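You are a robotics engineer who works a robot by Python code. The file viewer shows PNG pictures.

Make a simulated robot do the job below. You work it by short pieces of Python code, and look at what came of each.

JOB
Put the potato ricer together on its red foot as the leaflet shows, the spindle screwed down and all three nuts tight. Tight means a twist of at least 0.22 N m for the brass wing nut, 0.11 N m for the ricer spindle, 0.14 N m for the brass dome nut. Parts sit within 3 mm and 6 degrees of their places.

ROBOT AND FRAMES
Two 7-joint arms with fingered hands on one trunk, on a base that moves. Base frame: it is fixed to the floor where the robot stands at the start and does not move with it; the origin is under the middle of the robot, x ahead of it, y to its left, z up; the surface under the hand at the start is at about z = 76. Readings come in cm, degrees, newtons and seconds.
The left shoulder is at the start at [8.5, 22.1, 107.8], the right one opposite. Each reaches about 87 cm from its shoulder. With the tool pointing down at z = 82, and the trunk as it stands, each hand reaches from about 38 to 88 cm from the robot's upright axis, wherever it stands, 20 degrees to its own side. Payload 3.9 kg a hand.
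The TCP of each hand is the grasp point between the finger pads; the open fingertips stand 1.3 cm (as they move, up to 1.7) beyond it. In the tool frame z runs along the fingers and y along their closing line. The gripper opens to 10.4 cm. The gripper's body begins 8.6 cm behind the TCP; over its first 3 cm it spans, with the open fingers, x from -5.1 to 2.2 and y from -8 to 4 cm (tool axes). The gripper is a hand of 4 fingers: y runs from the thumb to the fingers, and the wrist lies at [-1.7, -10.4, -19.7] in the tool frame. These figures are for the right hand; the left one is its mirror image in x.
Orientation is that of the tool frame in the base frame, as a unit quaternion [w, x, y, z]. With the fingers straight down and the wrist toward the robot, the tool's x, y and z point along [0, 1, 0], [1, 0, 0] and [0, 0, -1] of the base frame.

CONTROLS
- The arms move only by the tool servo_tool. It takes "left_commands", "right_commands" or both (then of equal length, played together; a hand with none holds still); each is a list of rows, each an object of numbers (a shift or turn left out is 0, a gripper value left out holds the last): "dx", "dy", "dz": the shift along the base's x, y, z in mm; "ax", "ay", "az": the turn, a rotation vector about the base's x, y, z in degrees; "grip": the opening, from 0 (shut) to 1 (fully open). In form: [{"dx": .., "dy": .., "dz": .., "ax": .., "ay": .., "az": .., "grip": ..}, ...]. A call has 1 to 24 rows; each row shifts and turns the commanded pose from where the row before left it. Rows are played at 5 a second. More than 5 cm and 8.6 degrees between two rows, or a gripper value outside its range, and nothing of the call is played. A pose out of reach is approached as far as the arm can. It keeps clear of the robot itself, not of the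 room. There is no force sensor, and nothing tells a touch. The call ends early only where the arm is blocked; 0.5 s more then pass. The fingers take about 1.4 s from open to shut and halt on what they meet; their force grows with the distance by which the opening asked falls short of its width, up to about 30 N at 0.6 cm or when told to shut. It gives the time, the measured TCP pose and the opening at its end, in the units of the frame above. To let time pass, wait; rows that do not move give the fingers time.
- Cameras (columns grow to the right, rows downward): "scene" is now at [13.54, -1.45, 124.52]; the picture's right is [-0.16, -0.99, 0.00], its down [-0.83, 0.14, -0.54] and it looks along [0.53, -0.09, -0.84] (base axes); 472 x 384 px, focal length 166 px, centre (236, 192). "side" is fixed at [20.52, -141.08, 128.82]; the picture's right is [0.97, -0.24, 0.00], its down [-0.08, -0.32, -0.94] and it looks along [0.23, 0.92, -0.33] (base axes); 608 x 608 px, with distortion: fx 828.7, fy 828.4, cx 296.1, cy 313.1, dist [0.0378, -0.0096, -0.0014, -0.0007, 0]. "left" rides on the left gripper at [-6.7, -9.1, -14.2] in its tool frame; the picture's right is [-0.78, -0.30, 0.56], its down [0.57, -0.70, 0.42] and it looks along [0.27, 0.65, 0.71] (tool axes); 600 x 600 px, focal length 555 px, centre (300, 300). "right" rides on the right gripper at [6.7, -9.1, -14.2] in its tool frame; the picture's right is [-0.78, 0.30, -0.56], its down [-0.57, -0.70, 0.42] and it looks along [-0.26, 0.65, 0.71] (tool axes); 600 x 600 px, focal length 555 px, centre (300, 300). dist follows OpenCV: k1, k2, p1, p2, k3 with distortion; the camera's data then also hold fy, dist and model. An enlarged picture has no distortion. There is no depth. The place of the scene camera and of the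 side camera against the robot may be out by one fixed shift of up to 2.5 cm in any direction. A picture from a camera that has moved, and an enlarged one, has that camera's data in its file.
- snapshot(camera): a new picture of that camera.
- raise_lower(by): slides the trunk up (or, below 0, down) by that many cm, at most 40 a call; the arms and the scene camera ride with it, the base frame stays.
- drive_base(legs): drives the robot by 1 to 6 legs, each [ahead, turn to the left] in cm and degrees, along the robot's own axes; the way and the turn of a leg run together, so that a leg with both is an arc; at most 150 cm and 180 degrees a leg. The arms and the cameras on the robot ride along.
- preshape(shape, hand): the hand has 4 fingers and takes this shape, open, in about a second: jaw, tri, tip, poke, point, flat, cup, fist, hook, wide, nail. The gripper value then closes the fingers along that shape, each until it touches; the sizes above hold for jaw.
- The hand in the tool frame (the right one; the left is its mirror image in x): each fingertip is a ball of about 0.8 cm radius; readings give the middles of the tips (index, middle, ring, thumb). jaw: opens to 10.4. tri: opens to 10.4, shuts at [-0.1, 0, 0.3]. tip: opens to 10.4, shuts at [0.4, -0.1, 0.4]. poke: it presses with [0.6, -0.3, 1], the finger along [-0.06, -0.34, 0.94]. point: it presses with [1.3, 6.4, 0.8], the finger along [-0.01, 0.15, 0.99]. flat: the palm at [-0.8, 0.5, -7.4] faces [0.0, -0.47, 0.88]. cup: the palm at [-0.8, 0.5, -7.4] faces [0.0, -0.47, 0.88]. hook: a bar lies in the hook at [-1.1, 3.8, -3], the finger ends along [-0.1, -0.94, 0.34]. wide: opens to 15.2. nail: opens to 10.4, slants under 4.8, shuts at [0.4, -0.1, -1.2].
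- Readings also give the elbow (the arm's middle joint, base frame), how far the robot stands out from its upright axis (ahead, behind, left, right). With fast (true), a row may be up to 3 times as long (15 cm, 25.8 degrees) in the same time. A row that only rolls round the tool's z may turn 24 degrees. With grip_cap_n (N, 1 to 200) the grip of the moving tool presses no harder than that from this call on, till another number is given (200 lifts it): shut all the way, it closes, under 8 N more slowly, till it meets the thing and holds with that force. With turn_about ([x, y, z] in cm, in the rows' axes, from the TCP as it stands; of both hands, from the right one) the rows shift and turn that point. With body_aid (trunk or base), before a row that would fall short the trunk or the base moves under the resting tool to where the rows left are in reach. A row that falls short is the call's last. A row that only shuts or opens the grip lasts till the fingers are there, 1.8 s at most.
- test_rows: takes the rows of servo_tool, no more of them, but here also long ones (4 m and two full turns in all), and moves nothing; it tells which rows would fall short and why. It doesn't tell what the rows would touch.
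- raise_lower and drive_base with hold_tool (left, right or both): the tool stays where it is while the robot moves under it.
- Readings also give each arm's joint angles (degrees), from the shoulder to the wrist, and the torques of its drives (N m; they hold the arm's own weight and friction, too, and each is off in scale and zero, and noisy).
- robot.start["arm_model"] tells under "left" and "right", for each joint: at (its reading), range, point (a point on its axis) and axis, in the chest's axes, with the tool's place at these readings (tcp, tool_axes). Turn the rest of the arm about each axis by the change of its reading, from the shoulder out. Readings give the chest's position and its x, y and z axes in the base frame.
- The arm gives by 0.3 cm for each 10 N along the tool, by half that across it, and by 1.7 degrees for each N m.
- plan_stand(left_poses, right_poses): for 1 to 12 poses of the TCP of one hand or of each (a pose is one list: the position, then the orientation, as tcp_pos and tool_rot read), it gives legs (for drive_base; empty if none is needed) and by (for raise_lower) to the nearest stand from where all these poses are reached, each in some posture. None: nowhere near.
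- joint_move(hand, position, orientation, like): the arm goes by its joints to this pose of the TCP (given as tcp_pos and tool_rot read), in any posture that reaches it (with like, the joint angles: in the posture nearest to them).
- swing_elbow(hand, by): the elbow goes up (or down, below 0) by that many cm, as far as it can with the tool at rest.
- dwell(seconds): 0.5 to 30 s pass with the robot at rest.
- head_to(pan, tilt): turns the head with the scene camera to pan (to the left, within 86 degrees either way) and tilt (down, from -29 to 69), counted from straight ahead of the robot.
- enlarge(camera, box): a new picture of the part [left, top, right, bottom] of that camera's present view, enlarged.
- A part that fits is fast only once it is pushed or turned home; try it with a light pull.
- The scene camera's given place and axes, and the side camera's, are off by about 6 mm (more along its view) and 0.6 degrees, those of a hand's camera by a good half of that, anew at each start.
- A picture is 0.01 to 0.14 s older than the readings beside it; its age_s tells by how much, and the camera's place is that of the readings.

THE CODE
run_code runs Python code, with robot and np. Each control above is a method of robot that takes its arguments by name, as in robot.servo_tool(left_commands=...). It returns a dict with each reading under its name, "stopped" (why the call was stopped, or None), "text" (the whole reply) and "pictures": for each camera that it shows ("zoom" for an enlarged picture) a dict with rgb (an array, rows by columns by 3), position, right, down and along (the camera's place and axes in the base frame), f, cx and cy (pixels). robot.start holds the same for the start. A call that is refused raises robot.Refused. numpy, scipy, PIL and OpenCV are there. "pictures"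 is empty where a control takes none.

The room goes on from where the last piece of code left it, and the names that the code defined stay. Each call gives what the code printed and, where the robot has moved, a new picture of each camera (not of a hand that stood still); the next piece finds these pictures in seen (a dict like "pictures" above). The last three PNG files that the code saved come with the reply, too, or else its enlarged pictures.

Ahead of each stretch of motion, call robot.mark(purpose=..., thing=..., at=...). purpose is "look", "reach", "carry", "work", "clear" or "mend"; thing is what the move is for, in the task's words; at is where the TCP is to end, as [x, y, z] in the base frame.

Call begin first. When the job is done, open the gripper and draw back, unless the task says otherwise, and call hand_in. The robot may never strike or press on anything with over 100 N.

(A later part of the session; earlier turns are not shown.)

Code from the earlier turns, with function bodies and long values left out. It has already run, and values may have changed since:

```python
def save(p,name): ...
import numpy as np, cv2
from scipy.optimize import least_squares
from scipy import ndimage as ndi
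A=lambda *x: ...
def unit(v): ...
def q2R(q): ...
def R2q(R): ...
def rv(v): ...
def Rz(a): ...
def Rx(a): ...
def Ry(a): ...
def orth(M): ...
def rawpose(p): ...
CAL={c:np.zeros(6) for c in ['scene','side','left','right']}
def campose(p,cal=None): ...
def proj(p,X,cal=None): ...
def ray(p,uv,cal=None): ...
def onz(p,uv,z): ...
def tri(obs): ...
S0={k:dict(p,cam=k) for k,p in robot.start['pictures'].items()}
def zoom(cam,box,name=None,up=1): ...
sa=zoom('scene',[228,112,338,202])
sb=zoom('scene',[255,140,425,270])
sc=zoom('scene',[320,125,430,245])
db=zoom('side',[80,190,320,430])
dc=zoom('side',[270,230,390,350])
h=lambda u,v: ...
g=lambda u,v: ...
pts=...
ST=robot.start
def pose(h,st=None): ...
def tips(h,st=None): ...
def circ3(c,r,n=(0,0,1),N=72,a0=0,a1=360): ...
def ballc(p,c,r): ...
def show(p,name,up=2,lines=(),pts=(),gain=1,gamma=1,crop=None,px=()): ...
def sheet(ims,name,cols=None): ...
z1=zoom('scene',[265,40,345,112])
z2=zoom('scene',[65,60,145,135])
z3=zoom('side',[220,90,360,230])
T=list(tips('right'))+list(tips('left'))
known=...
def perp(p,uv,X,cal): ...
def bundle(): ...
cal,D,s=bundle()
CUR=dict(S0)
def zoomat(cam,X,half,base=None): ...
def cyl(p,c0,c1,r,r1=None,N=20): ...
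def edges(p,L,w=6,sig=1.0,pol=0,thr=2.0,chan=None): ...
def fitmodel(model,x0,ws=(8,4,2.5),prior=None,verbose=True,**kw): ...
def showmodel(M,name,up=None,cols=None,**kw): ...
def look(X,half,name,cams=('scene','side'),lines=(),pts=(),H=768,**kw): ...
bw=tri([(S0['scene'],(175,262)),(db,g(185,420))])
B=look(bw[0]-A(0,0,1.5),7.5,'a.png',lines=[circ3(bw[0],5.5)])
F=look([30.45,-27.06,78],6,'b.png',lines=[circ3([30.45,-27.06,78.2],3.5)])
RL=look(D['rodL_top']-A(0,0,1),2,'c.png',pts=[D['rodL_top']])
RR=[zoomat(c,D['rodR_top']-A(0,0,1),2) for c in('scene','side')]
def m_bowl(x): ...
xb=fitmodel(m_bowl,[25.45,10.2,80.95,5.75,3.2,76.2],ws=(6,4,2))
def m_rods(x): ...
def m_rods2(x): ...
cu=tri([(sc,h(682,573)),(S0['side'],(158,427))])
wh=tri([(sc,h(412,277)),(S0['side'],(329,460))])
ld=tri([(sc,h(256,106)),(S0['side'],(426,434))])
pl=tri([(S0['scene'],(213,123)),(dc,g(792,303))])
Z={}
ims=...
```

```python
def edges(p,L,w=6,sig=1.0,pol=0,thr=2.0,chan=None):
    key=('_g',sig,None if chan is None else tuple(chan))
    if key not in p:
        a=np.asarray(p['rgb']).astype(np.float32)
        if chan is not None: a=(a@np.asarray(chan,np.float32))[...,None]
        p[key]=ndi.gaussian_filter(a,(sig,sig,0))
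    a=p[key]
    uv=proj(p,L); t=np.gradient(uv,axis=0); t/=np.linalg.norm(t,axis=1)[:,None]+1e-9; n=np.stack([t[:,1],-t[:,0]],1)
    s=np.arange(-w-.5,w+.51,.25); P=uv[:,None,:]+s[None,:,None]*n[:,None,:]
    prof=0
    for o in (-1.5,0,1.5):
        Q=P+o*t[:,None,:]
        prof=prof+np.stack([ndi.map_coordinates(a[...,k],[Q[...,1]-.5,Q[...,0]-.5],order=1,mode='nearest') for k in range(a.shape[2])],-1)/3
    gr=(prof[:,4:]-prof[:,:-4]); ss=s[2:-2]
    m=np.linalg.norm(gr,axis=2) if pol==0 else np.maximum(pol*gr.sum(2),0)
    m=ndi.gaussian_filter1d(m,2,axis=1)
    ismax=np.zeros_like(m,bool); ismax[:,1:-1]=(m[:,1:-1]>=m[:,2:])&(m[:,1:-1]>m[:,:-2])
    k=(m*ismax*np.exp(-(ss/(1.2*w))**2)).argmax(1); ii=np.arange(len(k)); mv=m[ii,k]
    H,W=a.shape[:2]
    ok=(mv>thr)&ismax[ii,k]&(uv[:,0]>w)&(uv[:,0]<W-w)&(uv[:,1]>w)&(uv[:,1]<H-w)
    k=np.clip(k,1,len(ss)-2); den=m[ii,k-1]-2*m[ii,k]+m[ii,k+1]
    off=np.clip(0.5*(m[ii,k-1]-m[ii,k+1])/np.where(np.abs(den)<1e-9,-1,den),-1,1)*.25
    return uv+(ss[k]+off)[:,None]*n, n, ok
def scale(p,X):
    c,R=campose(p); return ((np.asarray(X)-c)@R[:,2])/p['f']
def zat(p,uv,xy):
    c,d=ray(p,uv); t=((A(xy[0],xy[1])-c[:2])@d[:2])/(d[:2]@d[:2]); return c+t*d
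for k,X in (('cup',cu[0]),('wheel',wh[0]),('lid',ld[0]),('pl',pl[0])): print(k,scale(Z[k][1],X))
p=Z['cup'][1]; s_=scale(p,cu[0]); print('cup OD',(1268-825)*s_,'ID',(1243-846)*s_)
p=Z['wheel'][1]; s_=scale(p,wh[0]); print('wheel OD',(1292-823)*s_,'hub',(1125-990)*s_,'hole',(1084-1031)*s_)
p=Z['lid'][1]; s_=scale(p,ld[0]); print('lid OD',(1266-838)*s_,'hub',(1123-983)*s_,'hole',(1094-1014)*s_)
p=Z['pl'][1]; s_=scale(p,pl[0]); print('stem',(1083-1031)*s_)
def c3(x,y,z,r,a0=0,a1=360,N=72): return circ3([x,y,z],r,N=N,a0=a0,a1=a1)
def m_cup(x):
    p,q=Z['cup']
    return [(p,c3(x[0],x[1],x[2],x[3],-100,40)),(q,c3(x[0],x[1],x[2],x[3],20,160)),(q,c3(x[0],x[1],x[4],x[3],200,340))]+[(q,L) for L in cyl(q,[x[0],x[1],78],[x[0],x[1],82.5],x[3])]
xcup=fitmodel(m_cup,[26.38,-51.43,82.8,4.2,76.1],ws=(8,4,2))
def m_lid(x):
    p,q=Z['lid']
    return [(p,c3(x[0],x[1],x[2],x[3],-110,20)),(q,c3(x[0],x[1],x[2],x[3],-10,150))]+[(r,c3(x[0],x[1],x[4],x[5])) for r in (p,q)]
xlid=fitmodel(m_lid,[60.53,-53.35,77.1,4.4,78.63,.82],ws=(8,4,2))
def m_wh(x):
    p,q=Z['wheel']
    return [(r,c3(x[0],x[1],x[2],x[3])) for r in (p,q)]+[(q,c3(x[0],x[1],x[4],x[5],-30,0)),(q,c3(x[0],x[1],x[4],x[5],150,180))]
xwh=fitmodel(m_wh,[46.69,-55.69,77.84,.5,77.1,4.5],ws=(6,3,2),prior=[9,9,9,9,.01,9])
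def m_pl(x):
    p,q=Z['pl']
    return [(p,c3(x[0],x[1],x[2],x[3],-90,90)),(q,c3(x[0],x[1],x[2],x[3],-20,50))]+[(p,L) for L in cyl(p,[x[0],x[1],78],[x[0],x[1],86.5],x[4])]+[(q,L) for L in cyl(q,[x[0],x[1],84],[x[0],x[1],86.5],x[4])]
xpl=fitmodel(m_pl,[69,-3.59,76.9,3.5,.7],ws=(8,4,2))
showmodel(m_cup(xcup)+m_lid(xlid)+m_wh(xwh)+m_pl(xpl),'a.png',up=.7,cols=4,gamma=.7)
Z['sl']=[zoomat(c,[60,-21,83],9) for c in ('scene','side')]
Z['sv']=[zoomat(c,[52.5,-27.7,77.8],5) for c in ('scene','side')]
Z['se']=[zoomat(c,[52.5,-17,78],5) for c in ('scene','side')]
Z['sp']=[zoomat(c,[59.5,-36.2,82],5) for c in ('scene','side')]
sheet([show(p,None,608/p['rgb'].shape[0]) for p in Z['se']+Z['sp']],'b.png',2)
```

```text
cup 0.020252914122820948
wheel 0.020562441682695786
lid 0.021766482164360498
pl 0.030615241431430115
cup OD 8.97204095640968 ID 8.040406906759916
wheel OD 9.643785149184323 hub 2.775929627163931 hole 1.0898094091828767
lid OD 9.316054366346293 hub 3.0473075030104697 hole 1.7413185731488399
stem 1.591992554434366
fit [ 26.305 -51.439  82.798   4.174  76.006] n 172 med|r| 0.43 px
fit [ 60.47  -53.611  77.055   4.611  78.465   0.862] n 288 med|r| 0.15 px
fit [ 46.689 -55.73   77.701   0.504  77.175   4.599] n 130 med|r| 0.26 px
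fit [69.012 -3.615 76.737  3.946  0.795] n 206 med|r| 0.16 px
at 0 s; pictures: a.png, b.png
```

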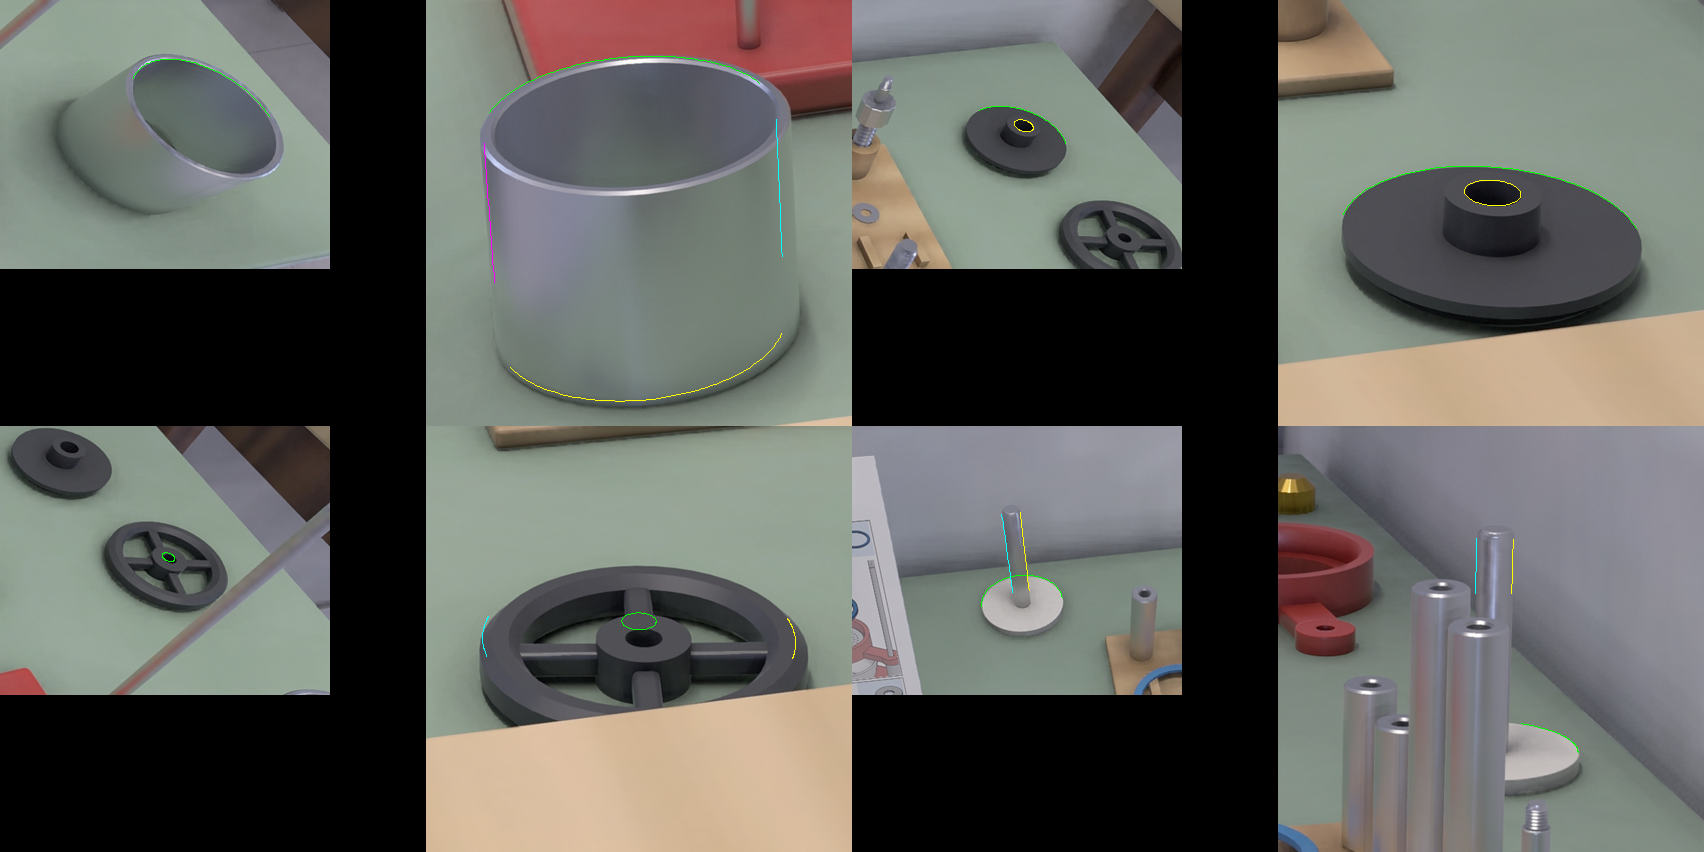

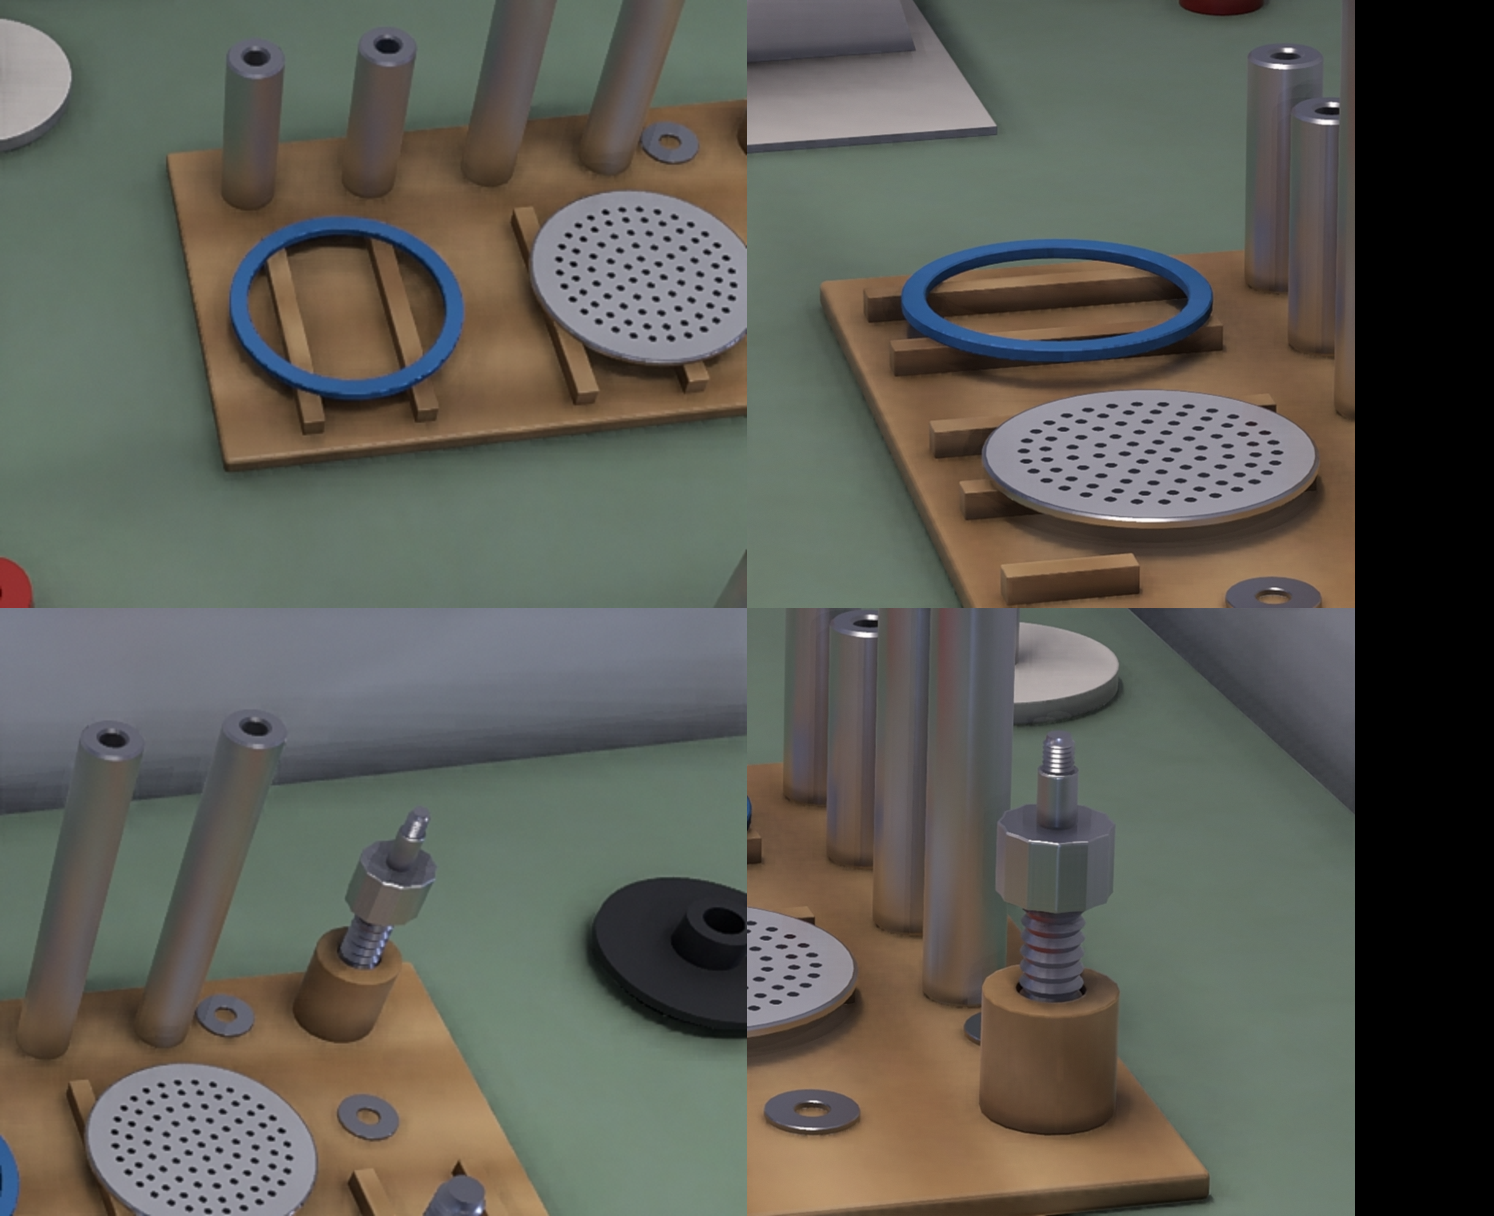

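```python
k1=384/608
def P0(u,v,ox=0,oy=0): return ((u-ox)*k1,(v-oy)*k1)
def P1(u,v,ox=747,oy=0): return (u-ox,v-oy)
w_=tri([(Z['wheel'][0],P0(384,908,0,608)),(Z['wheel'][1],P1(1058,910,747,608))]); print('wheel',w_)
xwh=fitmodel(m_wh,[*w_[0],.54,77.0,4.8],ws=(4,3,2),prior=[9,9,9,9,.01,9])
c_=tri([(Z['cup'][0],P0(463,263)),(Z['cup'][1],P1(1046,177))]); print(c_)
xcup=fitmodel(m_cup,[*c_[0],4.48,76.0],ws=(5,3,2))
def m_seal(x):
    p,q=Z['se']
    return [(p,c3(x[0],x[1],x[2],x[3],-100,70)),(q,c3(x[0],x[1],x[2],x[3],0,160)),(p,c3(x[0],x[1],x[2],x[4],100,240)),(q,c3(x[0],x[1],x[2],x[4],200,330)),(q,c3(x[0],x[1],x[5],x[3],190,330))]
s_=tri([(Z['se'][0],P0(347,304)),(Z['se'][1],P1(1057,294))]); print(s_, 311*scale(Z['se'][1],s_[0]))
xseal=fitmodel(m_seal,[*s_[0],4.4,3.75,s_[0][2]-.3],ws=(5,3,2),chan=(-1,0,1))
def m_sv(x):
    p,q=Z['sv']
    return [(p,c3(x[0],x[1],x[2],x[3],-110,50)),(q,c3(x[0],x[1],x[2],x[3],-10,170))]
xsv=fitmodel(m_sv,[*D['sieve'],4.4],ws=(6,3,2))
Z['ss']=[zoomat(c,[60,-16.2,82],5) for c in ('scene','side')]
Z['ll']=[zoomat(c,[60,-26.2,88],5) for c in ('scene','side')]
SL={}
for k in ('s1','s2','l1','l2'):
    ps=Z['ss'] if k[0]=='s' else Z['ll']
    def m_s(x):
        M=[(ps[0],L) for L in cyl(ps[0],[x[0],x[1],x[2]-4],[x[0],x[1],x[2]-.4],x[3])]
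        Ls=cyl(ps[1],[x[0],x[1],x[2]-3],[x[0],x[1],x[2]-.4],x[3]); Ls.sort(key=lambda L:L[0,0])
        return M+[(ps[1],Ls[0])]+([(ps[1],Ls[1])] if k=='l2' else [])+[(ps[0],c3(x[0],x[1],x[2],x[4]))]
    SL[k]=fitmodel(m_s,[*D[k],1.1,.5],ws=(4,3,2),prior=[1,1,.002,.05,1])
p=Z['sp'][1]; s=scale(p,D['spin']); xy=D['spin'][:2]
print('spindle head',(1115-997)*s,'stem',(1078-1038)*s,'stud',(1075-1043)*s,'thread',(1084-1021)*s,'holder',(1118-981)*s,'bore',(1086-1016)*s, 'pitch',14*s/.92)
for nm,uv in (('top',(1059,738)),('thr end',(1058,769)),('head top',(1057,823)),('head bot',(1055,889)),('holder top',(1051,990)),('holder bot',(1048,1103))):
    print(nm,zat(p,P1(*uv,747,608),xy))
def m_w(x):
    return [(Z['sp'][0],c3(x[0],x[1],x[2],x[3])),(Z['sp'][0],c3(x[0],x[1],x[2],x[4],N=30)),(Z['sp'][1],c3(x[0],x[1],x[2],x[3],-10,170)),(Z['sp'][1],c3(x[0],x[1],x[2],x[4],190,340,N=20))]
xw2=fitmodel(m_w,[*D['w2'],1.17,.45],ws=(3,2,2))
w1=onz(Z['sp'][0],P0(225,1015,0,608),xw2[2]); print('w1',w1)
br=[tri([(S0['scene'],a),(db,g(*b))]) for a,b in (((224.3,264.3),(154,568)),((220.5,229.5),(372,552)),((217,200),(587,534)))]; print(br)
Z['bar']=[zoomat(c,br[1][0],11) for c in ('scene','side')]
wn=[tri([(S0['scene'],a),(B[1],((b[0]-608),b[1]))]) for a,b in (((66,290),(849,153)),((37.5,290.5),(868,102)))]; print(wn)
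Z['wn']=[zoomat(c,(wn[0][0]+wn[1][0])/2,5) for c in ('scene','side')]
sheet([show(p,None,608/p['rgb'].shape[0],gamma=.8) for p in Z['bar']+Z['wn']],'b.png',2)
showmodel(m_cup(xcup)+m_wh(xwh)+m_seal(xseal)+m_sv(xsv),'a.png',up=.7,cols=4,gamma=.7)
```

```text
wheel (array([ 46.755, -56.07 ,  77.387]), [0.03940556342606283, 0.03940556342605838])
fit [ 46.703 -56.124  77.379   0.541  77.      4.814] n 266 med|r| 0.13 px
(array([ 26.376, -51.562,  82.691]), [0.043293127979571897, 0.043293127979576115])
fit [ 26.446 -51.576  82.768   4.424  75.97 ] n 248 med|r| 0.30 px
(array([ 52.907, -16.045,  77.884]), [0.04627784921016541, 0.046277849210180536]) 8.846309928048464
fit [ 52.944 -16.039  77.956   4.387   3.785  77.574] n 360 med|r| 0.13 px
fit [ 52.53  -27.776  77.857   4.32 ] n 144 med|r| 0.16 px
fit [ 60.321 -13.727  83.786   1.085   0.523] n 110 med|r| 0.14 px
fit [ 60.137 -18.737  83.69    1.091   0.44 ] n 132 med|r| 0.12 px
fit [ 59.946 -23.738  90.804   1.086   0.495] n 102 med|r| 0.12 px
fit [ 59.802 -28.758  90.722   1.105   0.426] n 148 med|r| 0.21 px
spindle head 2.8831272160165353 stem 0.9773312596666222 stud 0.7818650077332977 thread 1.53929673397493 holder 3.3473595643581806 bore 1.7103297044165888 pitch 0.3718108053079541
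top [ 59.556 -36.192  86.563]
thr end [ 59.556 -36.192  85.755]
head top [ 59.573 -36.198  84.339]
head bot [ 59.577 -36.199  82.594]
holder top [ 59.561 -36.193  79.89 ]
holder bot [ 59.577 -36.199  76.821]
fit [ 53.652 -35.393  76.957   1.177   0.463] n 193 med|r| 0.14 px
w1 [ 60.075 -31.655  76.957]
[(array([23.3  , -1.162, 77.796]), [0.15606615318078004, 0.1560661531807818]), (array([32.746, -1.284, 77.702]), [0.23258057211048472, 0.23258057211048339]), (array([42.497, -1.341, 77.76 ]), [0.14049330958932002, 0.1404933095893016])]
[(array([24.105, 36.981, 76.938]), [0.1511999360715049, 0.15119993607150514]), (array([25.091, 43.529, 77.044]), [0.13341390875555223, 0.13341390875554474])]
at 0 s; pictures: b.png, a.png
```

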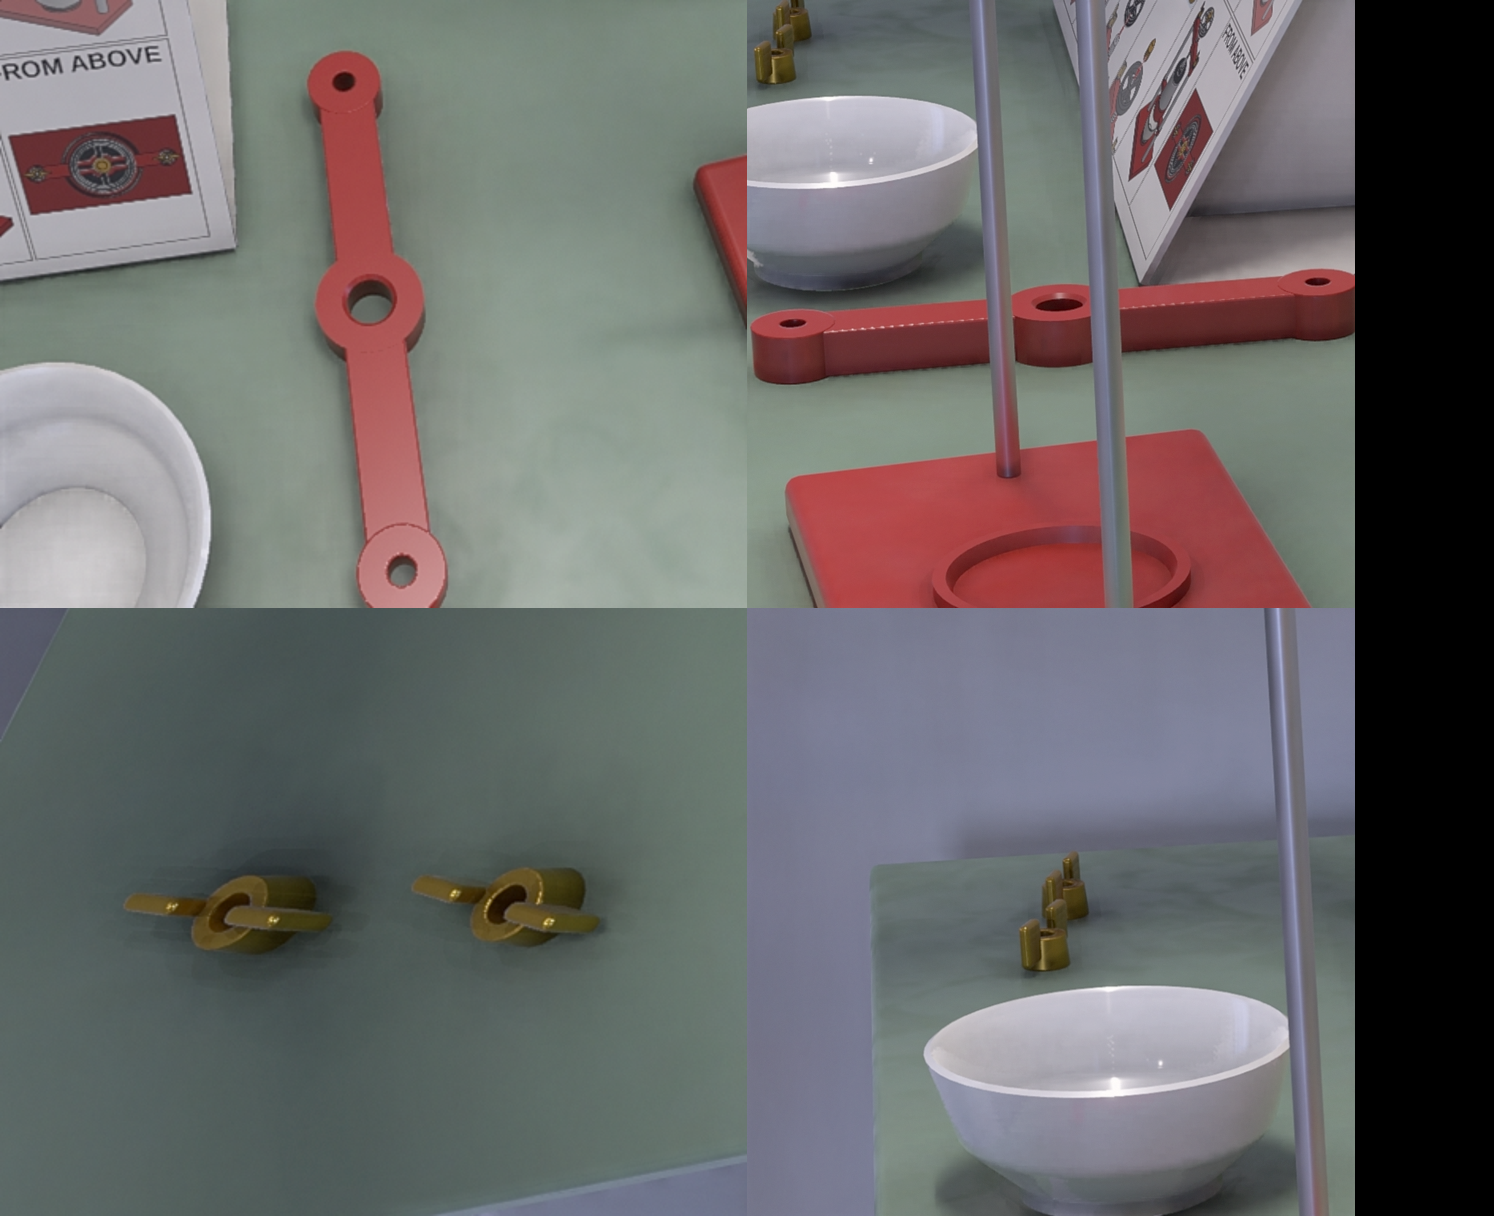

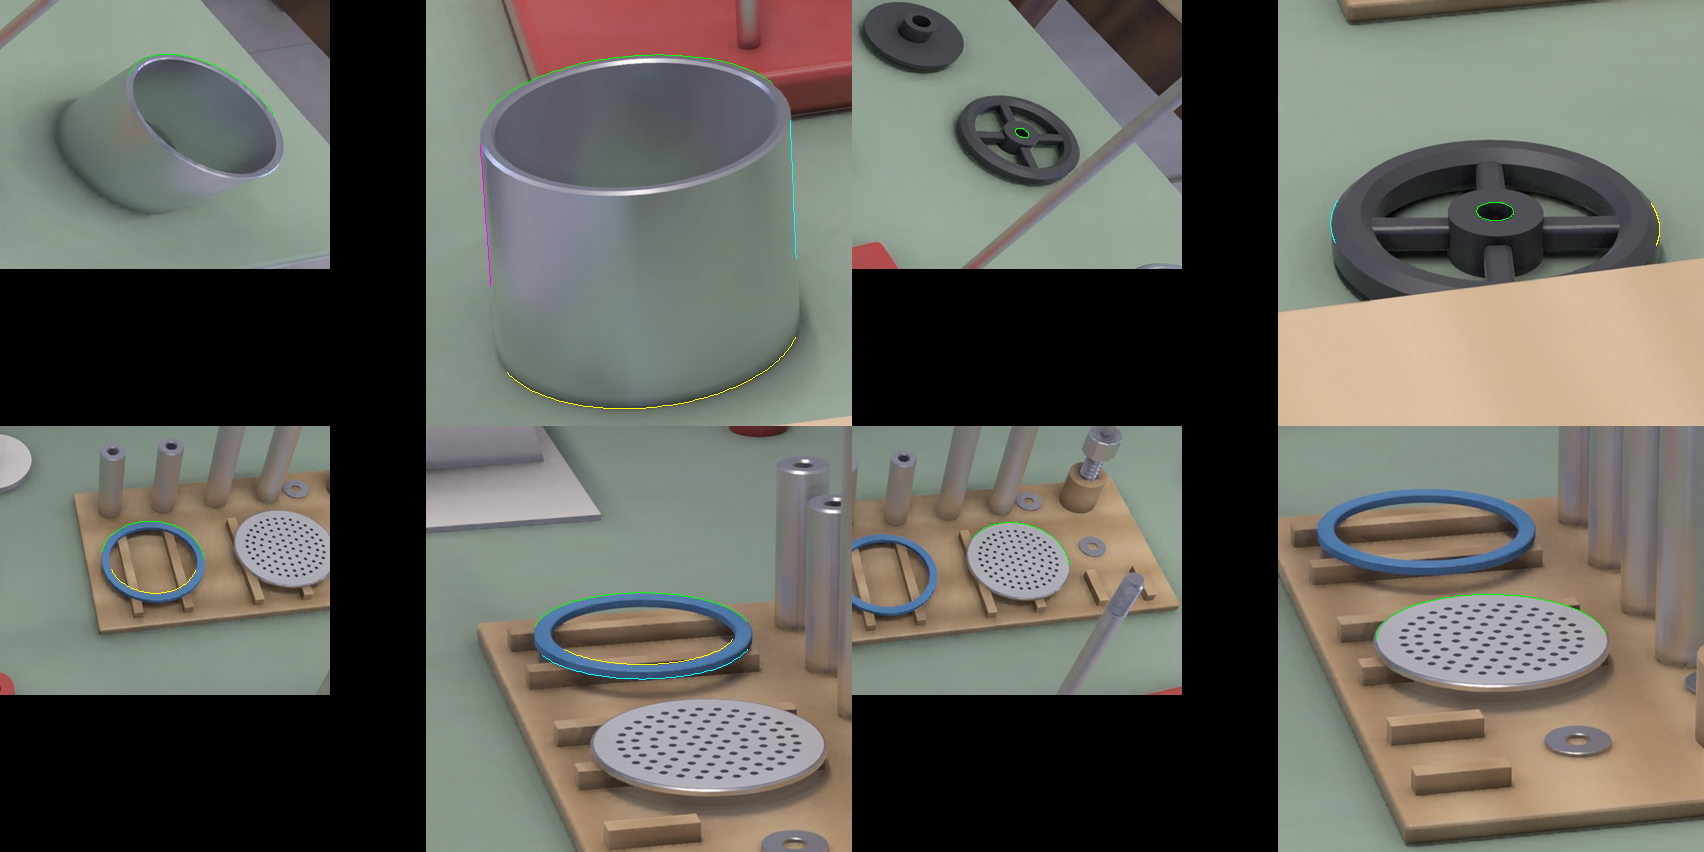

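```python
ce=tri([(S0['left'],(469,351)),(dc,g(463,493))]); print('carrier ear',ce)
Z['ca']=[zoom('left',[290,310,510,490]),zoomat('side',ce[0]+A(0,9,0),6.5)]
dn=onz(dc,g(399,262),76.0); print('dome',dn)
Z['dn']=[zoomat('side',dn+A(0,0,1),2)]
sheet([show(p,None,1.2,gamma=.7) for p in Z['ca']],'a.png')
print('table back edge',onz(sa,h(0,192),76),onz(sa,h(940,95),76),onz(dc,g(413,159),76))
print('table front',onz(sb,h(330,765),76),onz(sb,h(940,640),76),onz(db,g(23,301),76),onz(S0['scene'],(456,243),76))
print('leaflet bottom R',tri([(S0['scene'],(202.5,220.5)),(db,g(441,535))]))
print('leaflet top R',tri([(S0['scene'],(181,110)),(S0['side'],(259,173))]))
print('leaflet bottom L',onz(S0['scene'],(51.5,241.5),76))
print('leaflet base back R',onz(db,g(845,514),76.1))
print('leaflet top L', ray(z3,g(80,414)))
print('foot corners',[onz(sb,h(*u),77.8) for u in ((42,420),(424,327),(572,545),(140,668))])
print('other table',tri([(S0['scene'],(372,102)),(S0['side'],(608,446))]))
p=Z['dn'][0]; show(p,'b.png',1,gamma=.7); print(scale(p,dn))
```

```text
carrier ear (array([66.613, 15.13 , 76.95 ]), [0.10919451636314403, 0.10919451636313086])
dome [72.076 40.745 76.   ]
table back edge [75.765 -9.451 76.   ] [ 75.492 -61.372  76.   ] [75.73  52.363 76.   ]
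table front [ 17.376 -23.684  76.   ] [ 17.591 -56.052  76.   ] [18.09  52.462 76.   ] [ 18.046 -66.718  76.   ]
leaflet bottom R (array([36.613,  3.746, 76.577]), [0.024179188868618678, 0.024179188868616076])
leaflet top R (array([ 50.085,   3.058, 103.72 ]), [0.3234377282167039, 0.32343772821669703])
leaflet bottom L [37.594 46.303 76.   ]
leaflet base back R [55.716  3.427 76.1  ]
leaflet top L (array([  20.9  , -143.375,  128.101]), array([ 0.163,  0.978, -0.132]))
foot corners [array([ 35.996, -14.555,  77.8  ]), array([ 38.142, -38.064,  77.8  ]), array([ 24.723, -39.229,  77.8  ]), array([ 22.668, -15.811,  77.8  ])]
other table (array([ 74.528, -71.481,  84.908]), [0.544183660236365, 0.5441836602363407])
0.03959930976681226
at 0 s; pictures: a.png, b.png
```

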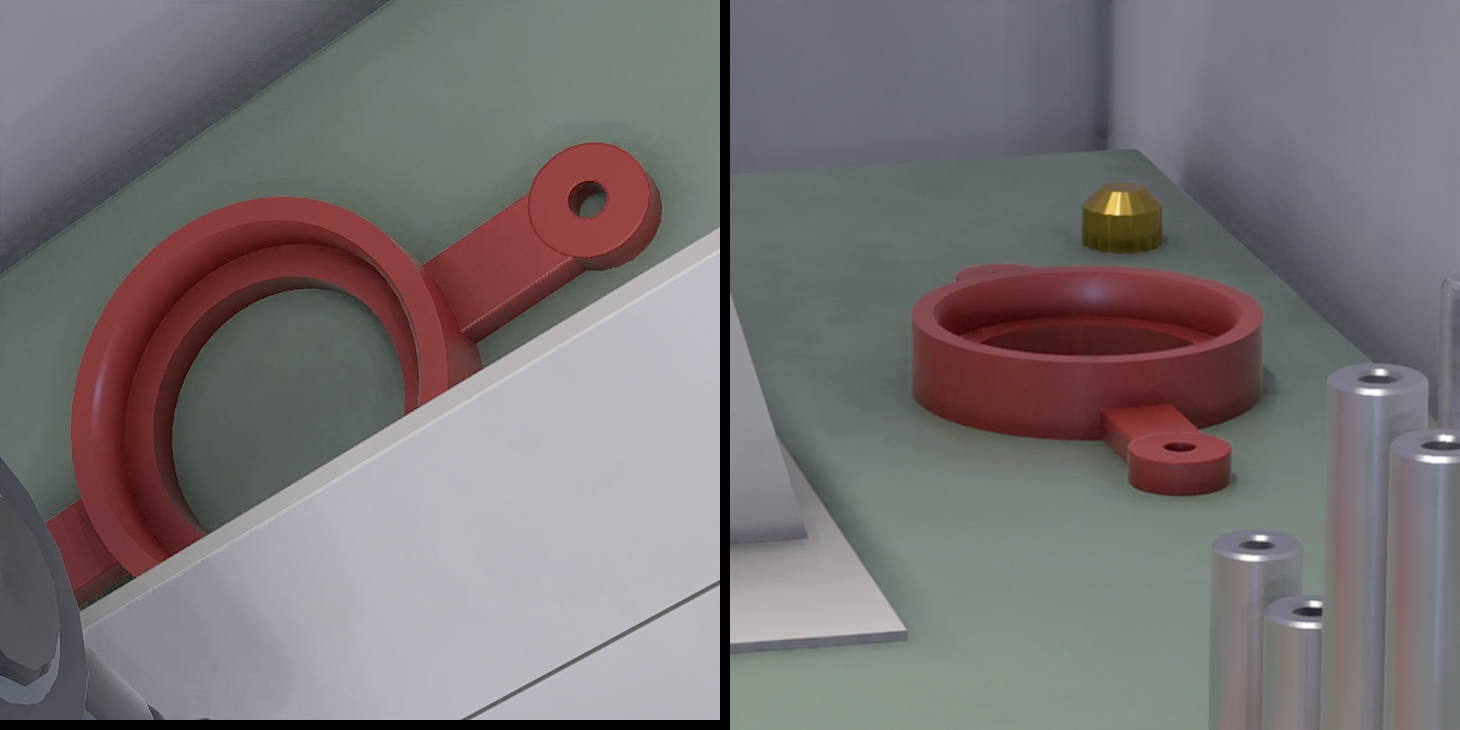

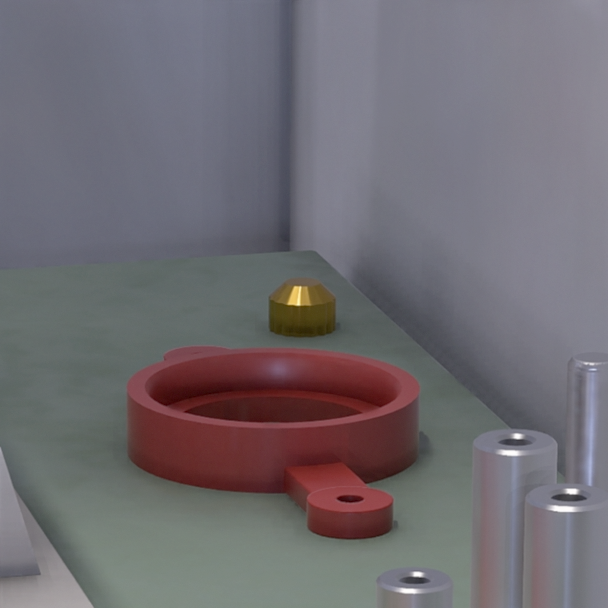

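```python
pl_,ps_=Z['ca']
k=1/1.2
ear=tri([(pl_,(588*k,199*k)),(ps_,((1179-730)*k,447*k))]); print(ear)
cc=tri([(pl_,(260*k,400*k)),(ps_,((1087-730)*k,314*k))]); print(cc, 350*k*scale(ps_,cc[0]))
# separate fits with fixed heights
def m_ca_l(x): return [(pl_,c3(x[0],x[1],78.4,x[2],-100,110)),(pl_,c3(x[3],x[4],77.0,x[5])),(pl_,c3(x[3],x[4],77.0,x[6],N=30))]
c0=onz(pl_,(260*k,400*k),78.4); e0=onz(pl_,(588*k,199*k),77.0); print(c0,e0)
xl=fitmodel(m_ca_l,[c0[0],c0[1],5.5,e0[0],e0[1],1.5,.45],ws=(12,6,3,2))
print('dist',np.hypot(xl[0]-xl[3],xl[1]-xl[4]))
for nm,uv,xy in (('top',(1087,314),cc[0]),('bot',(1087,383),cc[0]),('ear top',(1179,447),ear[0]),('ear bot',(1179,478),ear[0])):
    print(nm,zat(ps_,((uv[0]-730)*k,uv[1]*k),xy))
show(pl_,'a.png',1.5,[m[1] for m in m_ca_l(xl)]+[c3(xl[0],xl[1],78.4,4.75),c3(xl[0],xl[1],77,4.5),c3(xl[0],xl[1],77,3.7)],gamma=.7)
p=Z['dn'][0]; print('dome OD',66*scale(p,dn), zat(p,(302,281),dn),zat(p,(302,297),dn),zat(p,(302,328),dn))
```

```text
(array([66.604, 15.078, 76.943]), [0.11314143112036988, 0.11314143112038196])
(array([66.2  , 24.259, 78.346]), [0.24779756603104067, 0.24779756603107742]) 10.550731906650077
[65.891 24.233 78.4  ] [66.446 15.081 77.   ]
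fit [66.171 24.453  5.214 66.454 15.1    1.47   0.469] n 173 med|r| 0.14 px
dist 9.357159977872735
top [66.412 24.202 78.465]
bot [66.425 24.198 76.296]
ear top [66.699 15.051 77.001]
ear bot [66.71  15.048 76.064]
dome OD 2.6135544446096093 [72.053 40.751 77.878] [72.058 40.75  77.226] [72.068 40.747 75.959]
at 0 s; pictures: a.png
```

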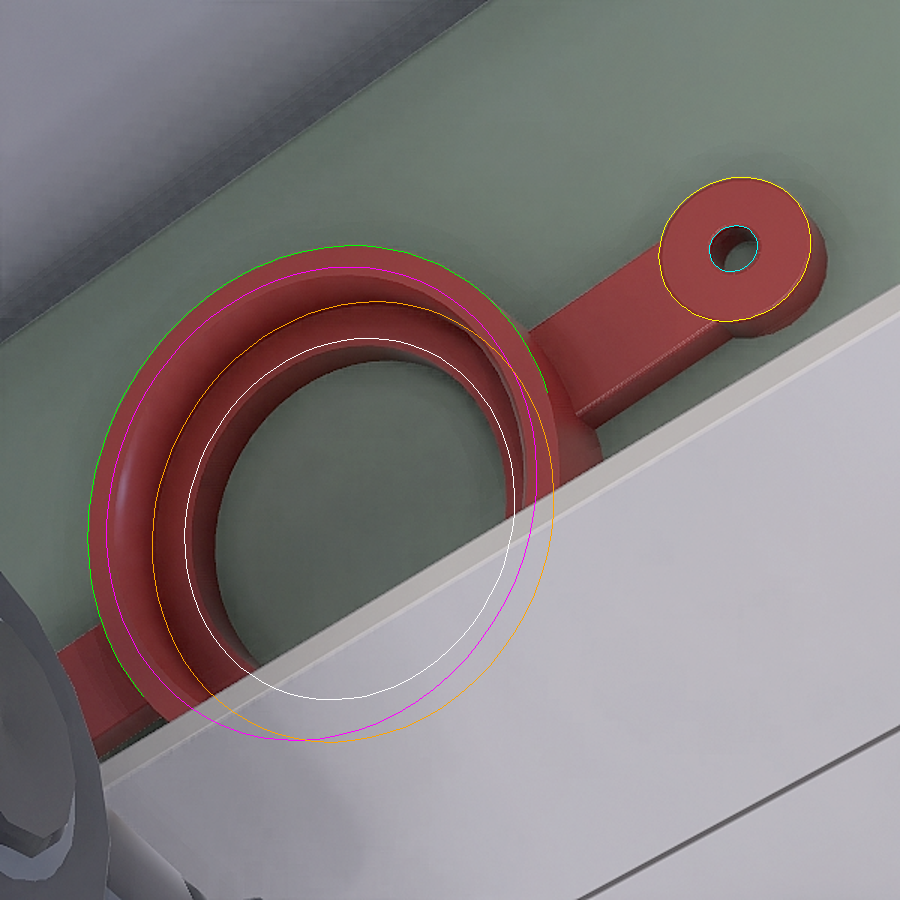

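```python
AM=robot.start['arm_model']
def rodm(ax,a):
    K=np.array([[0,-ax[2],ax[1]],[ax[2],0,-ax[0]],[-ax[1],ax[0],0]]); return np.eye(3)+np.sin(a)*K+(1-np.cos(a))*K@K
ARM={h:dict(at=A(AM[h]['at']),rng=A(AM[h]['range']),pt=A(AM[h]['point']),ax=np.array([unit(a) for a in AM[h]['axis']]),tcp=A(AM[h]['tcp']),R=orth(A(AM[h]['tool_axes']).T)) for h in('left','right')}
def fk(h,q,stand=(0,0,0,107.23)):
    m=ARM[h]; R=Rz(stand[2]); t=A(stand[0],stand[1],stand[3]); P=[];AX=[]
    for i in range(7):
        P.append(R@m['pt'][i]+t); AX.append(R@m['ax'][i])
        Ri=rodm(m['ax'][i],np.radians(q[i]-m['at'][i])); t=t+R@(m['pt'][i]-Ri@m['pt'][i]); R=R@Ri
    return R@m['tcp']+t,R@m['R'],np.array(P),np.array(AX)
for hh in('left','right'):
    p,R,P,AX=fk(hh,ST[hh+'_joint angles']); print(hh,p,'\n',P)
    p,R,P,AX=fk(hh,[0,0,0,0,0,0,0]); print('zero',p,'\n',P,'\n',AX)
a1=zoom('side',[0,0,360,360]); a2=zoom('scene',[140,250,330,384])
L=[]
for hh in('right','left'):
    p,R,P,AX=fk(hh,ST[hh+'_joint angles']); L+=[P[1:],ballc(a1,P[5],4.5),ballc(a1,P[3],6),ballc(a1,campose(S0[hh])[0],2)]
show(a1,'a.png',1.6,L,gamma=.7)
show(a2,'b.png',1.6,gamma=.7)
show(zoom('scene',[0,0,236,192]),'c.png',2,gamma=.6)
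print(onz(S0['scene'],(232,287),30),onz(S0['scene'],(190,310),30),onz(S0['scene'],(274,310),30))
```

```text
left [ 54.013  18.3   103.029] 
 [[  6.98   15.36  107.24 ]
 [  8.48   22.12  107.849]
 [ 14.13   27.385 103.913]
 [ 29.532  38.493  96.299]
 [ 34.801  31.804 103.74 ]
 [ 43.584  20.018 122.691]
 [ 46.892  20.008 118.29 ]]
zero [ 3.512 26.784 22.25 ] 
 [[  6.98   15.36  107.24 ]
 [  6.978  22.311 107.232]
 [  6.985  22.308  98.563]
 [  9.964  22.309  78.322]
 [  6.981  22.309  67.414]
 [  6.995  28.468  44.235]
 [  6.995  28.465  38.729]] 
 [[ 0.    -0.955 -0.296]
 [ 1.     0.     0.   ]
 [-0.    -0.     1.   ]
 [ 0.    -1.     0.   ]
 [-0.     0.     1.   ]
 [ 0.    -1.     0.   ]
 [-0.     0.     1.   ]]
right [ 50.895 -22.841 105.47 ] 
 [[  6.98  -15.35  107.24 ]
 [  9.03  -21.74  109.061]
 [ 10.163 -29.979 111.531]
 [ 15.47  -48.507 118.391]
 [ 23.567 -40.894 120.452]
 [ 40.462 -24.539 125.139]
 [ 43.768 -24.539 120.736]]
zero [  3.527 -26.772  22.252] 
 [[  6.98  -15.35  107.24 ]
 [  6.978 -22.303 107.239]
 [  6.985 -22.298  98.563]
 [  9.967 -22.3    78.324]
 [  6.998 -22.295  67.418]
 [  7.011 -28.454  44.245]
 [  7.007 -28.453  38.739]] 
 [[ 0.    -0.955  0.296]
 [-1.    -0.    -0.   ]
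 [ 0.    -0.    -1.   ]
 [ 0.    -1.     0.   ]
 [ 0.    -0.    -1.   ]
 [-0.    -1.     0.   ]
 [ 0.    -0.    -1.   ]]
[20.853 -1.994 30.   ] [15.034 18.35  30.   ] [  8.579 -19.532  30.   ]
at 0 s; pictures: a.png, b.png, c.png
```

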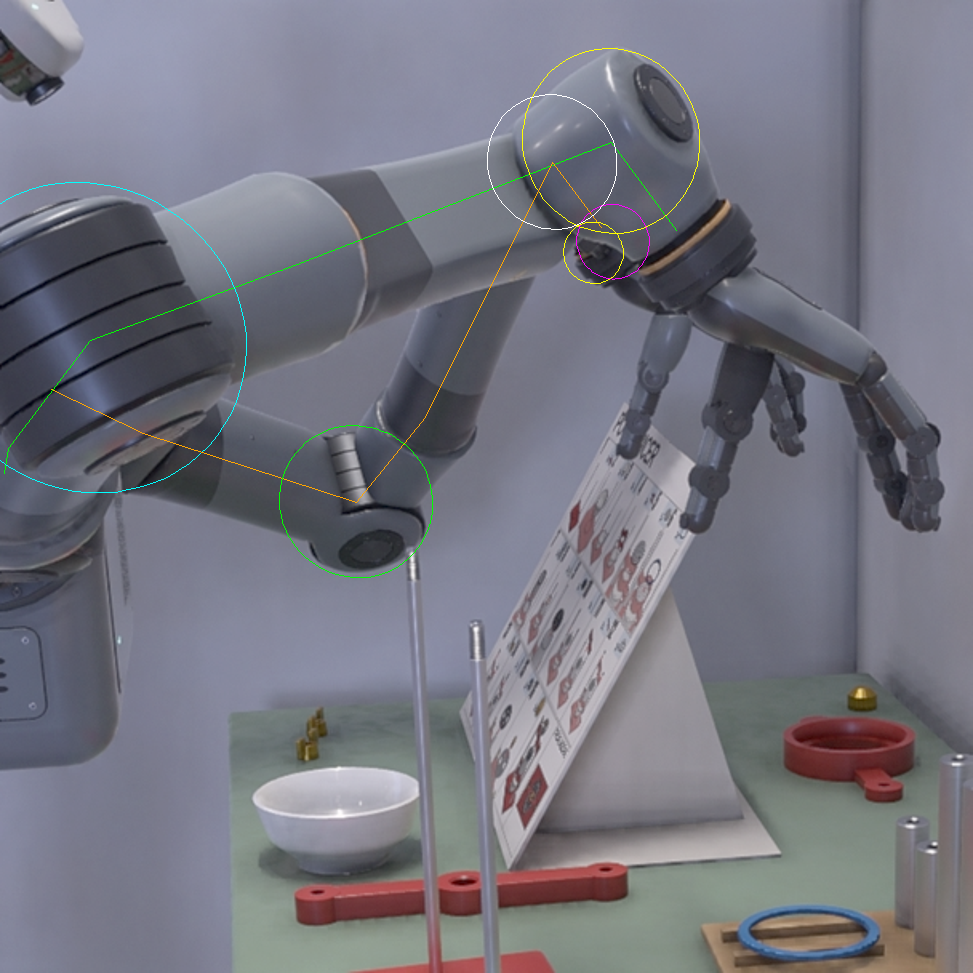

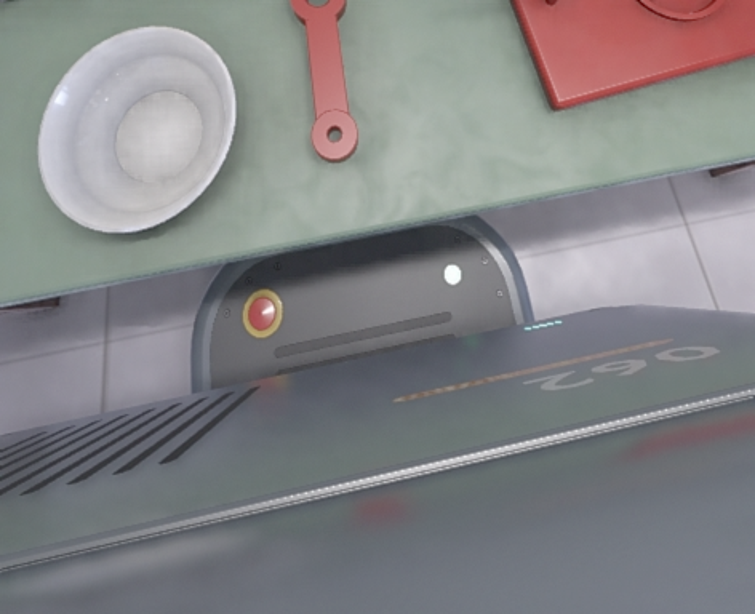

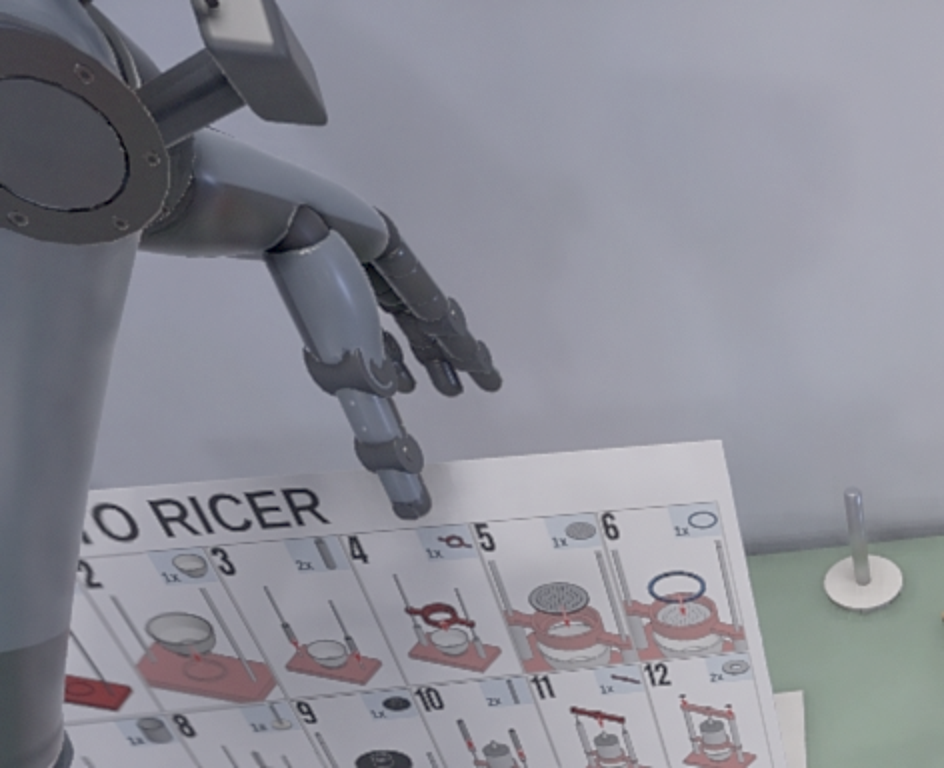

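```python
print('torso',zat(a1,(100/1.6,765/1.6),(8,-14)),zat(a1,(120/1.6,690/1.6),(10,-14)))
print('legs',onz(a2,(30/1.6,305/1.6),0),onz(a2,(735/1.6,168/1.6),0),onz(a2,(30/1.6,305/1.6),20),onz(a2,(735/1.6,168/1.6),20))
print('support', zat(a1,(672/1.6,592/1.6),(46,10)), onz(a1,(740/1.6,817/1.6),76.2))
c,d=ray(z3,g(80,414)); t=(45.7-c[1])/d[1]; print('leaflet top L',c+t*d)
c,d=ray(a1,(858/1.6,600/1.6)); print('corner at y=55,60,80',[c+(y-c[1])/d[1]*d for y in (53,55,60,80)])
RD=A([[0,1,0],[1,0,0],[0,0,-1]])   # tool down, wrist toward robot
r=robot.test_rows(left_commands=[dict(dx=-290,dy=-80),dict(dz=-220)]); print(r)
r=robot.plan_stand(left_poses=[[66.3,24.5,77.2]+R2q(RD)]); print(r)
```

```text
torso [ 11.62  -13.741  90.99 ] [ 13.138 -13.812  95.35 ]
legs [21.327 50.573  0.   ] [ 21.106 -65.029   0.   ] [20.301 41.937 20.   ] [ 20.116 -54.903  20.   ]
support [49.452  9.355 94.161] [54.818 12.312 76.2  ]
leaflet top L [ 52.472  45.7   102.523]
corner at y=55,60,80 [array([75.015, 53.   , 82.782]), array([75.566, 55.   , 82.32 ]), array([76.944, 60.   , 81.166]), array([82.456, 80.   , 76.55 ])]
{'stopped': None, 'text': 'left hand would fall short: row 1, 2 (row 1: joint 4, 6 at its end (1 is at the shoulder); short by 21.1 cm and 0.0 degrees; the last pose is in reach with the trunk moved by 15.0 cm; with body_aid the robot looks for a place from which the rows are in reach)\nleft fingertips at the last pose, as now bent (base frame): [[30.9, 9.1, 80.7], [31.0, 11.4, 80.6], [31.0, 13.8, 81.0], [19.0, 10.3, 80.9]]', 'left hand would fall short': 'row 1, 2 (row 1: joint 4, 6 at its end (1 is at the shoulder); short by 21.1 cm and 0.0 degrees; the last pose is in reach with the trunk moved by 15.0 cm; with body_aid the robot looks for a place from which the rows are in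 reach)', 'left fingertips at the last pose, as now bent (base frame)': [[30.9, 9.1, 80.7], [31.0, 11.4, 80.6], [31.0, 13.8, 81.0], [19.0, 10.3, 80.9]], 'pictures': {}}
{'stopped': None, 'text': 'legs: []\nby: 0.0', 'legs': [], 'by': 0.0, 'pictures': {}}
at 0 s; pictures: scene, side
```

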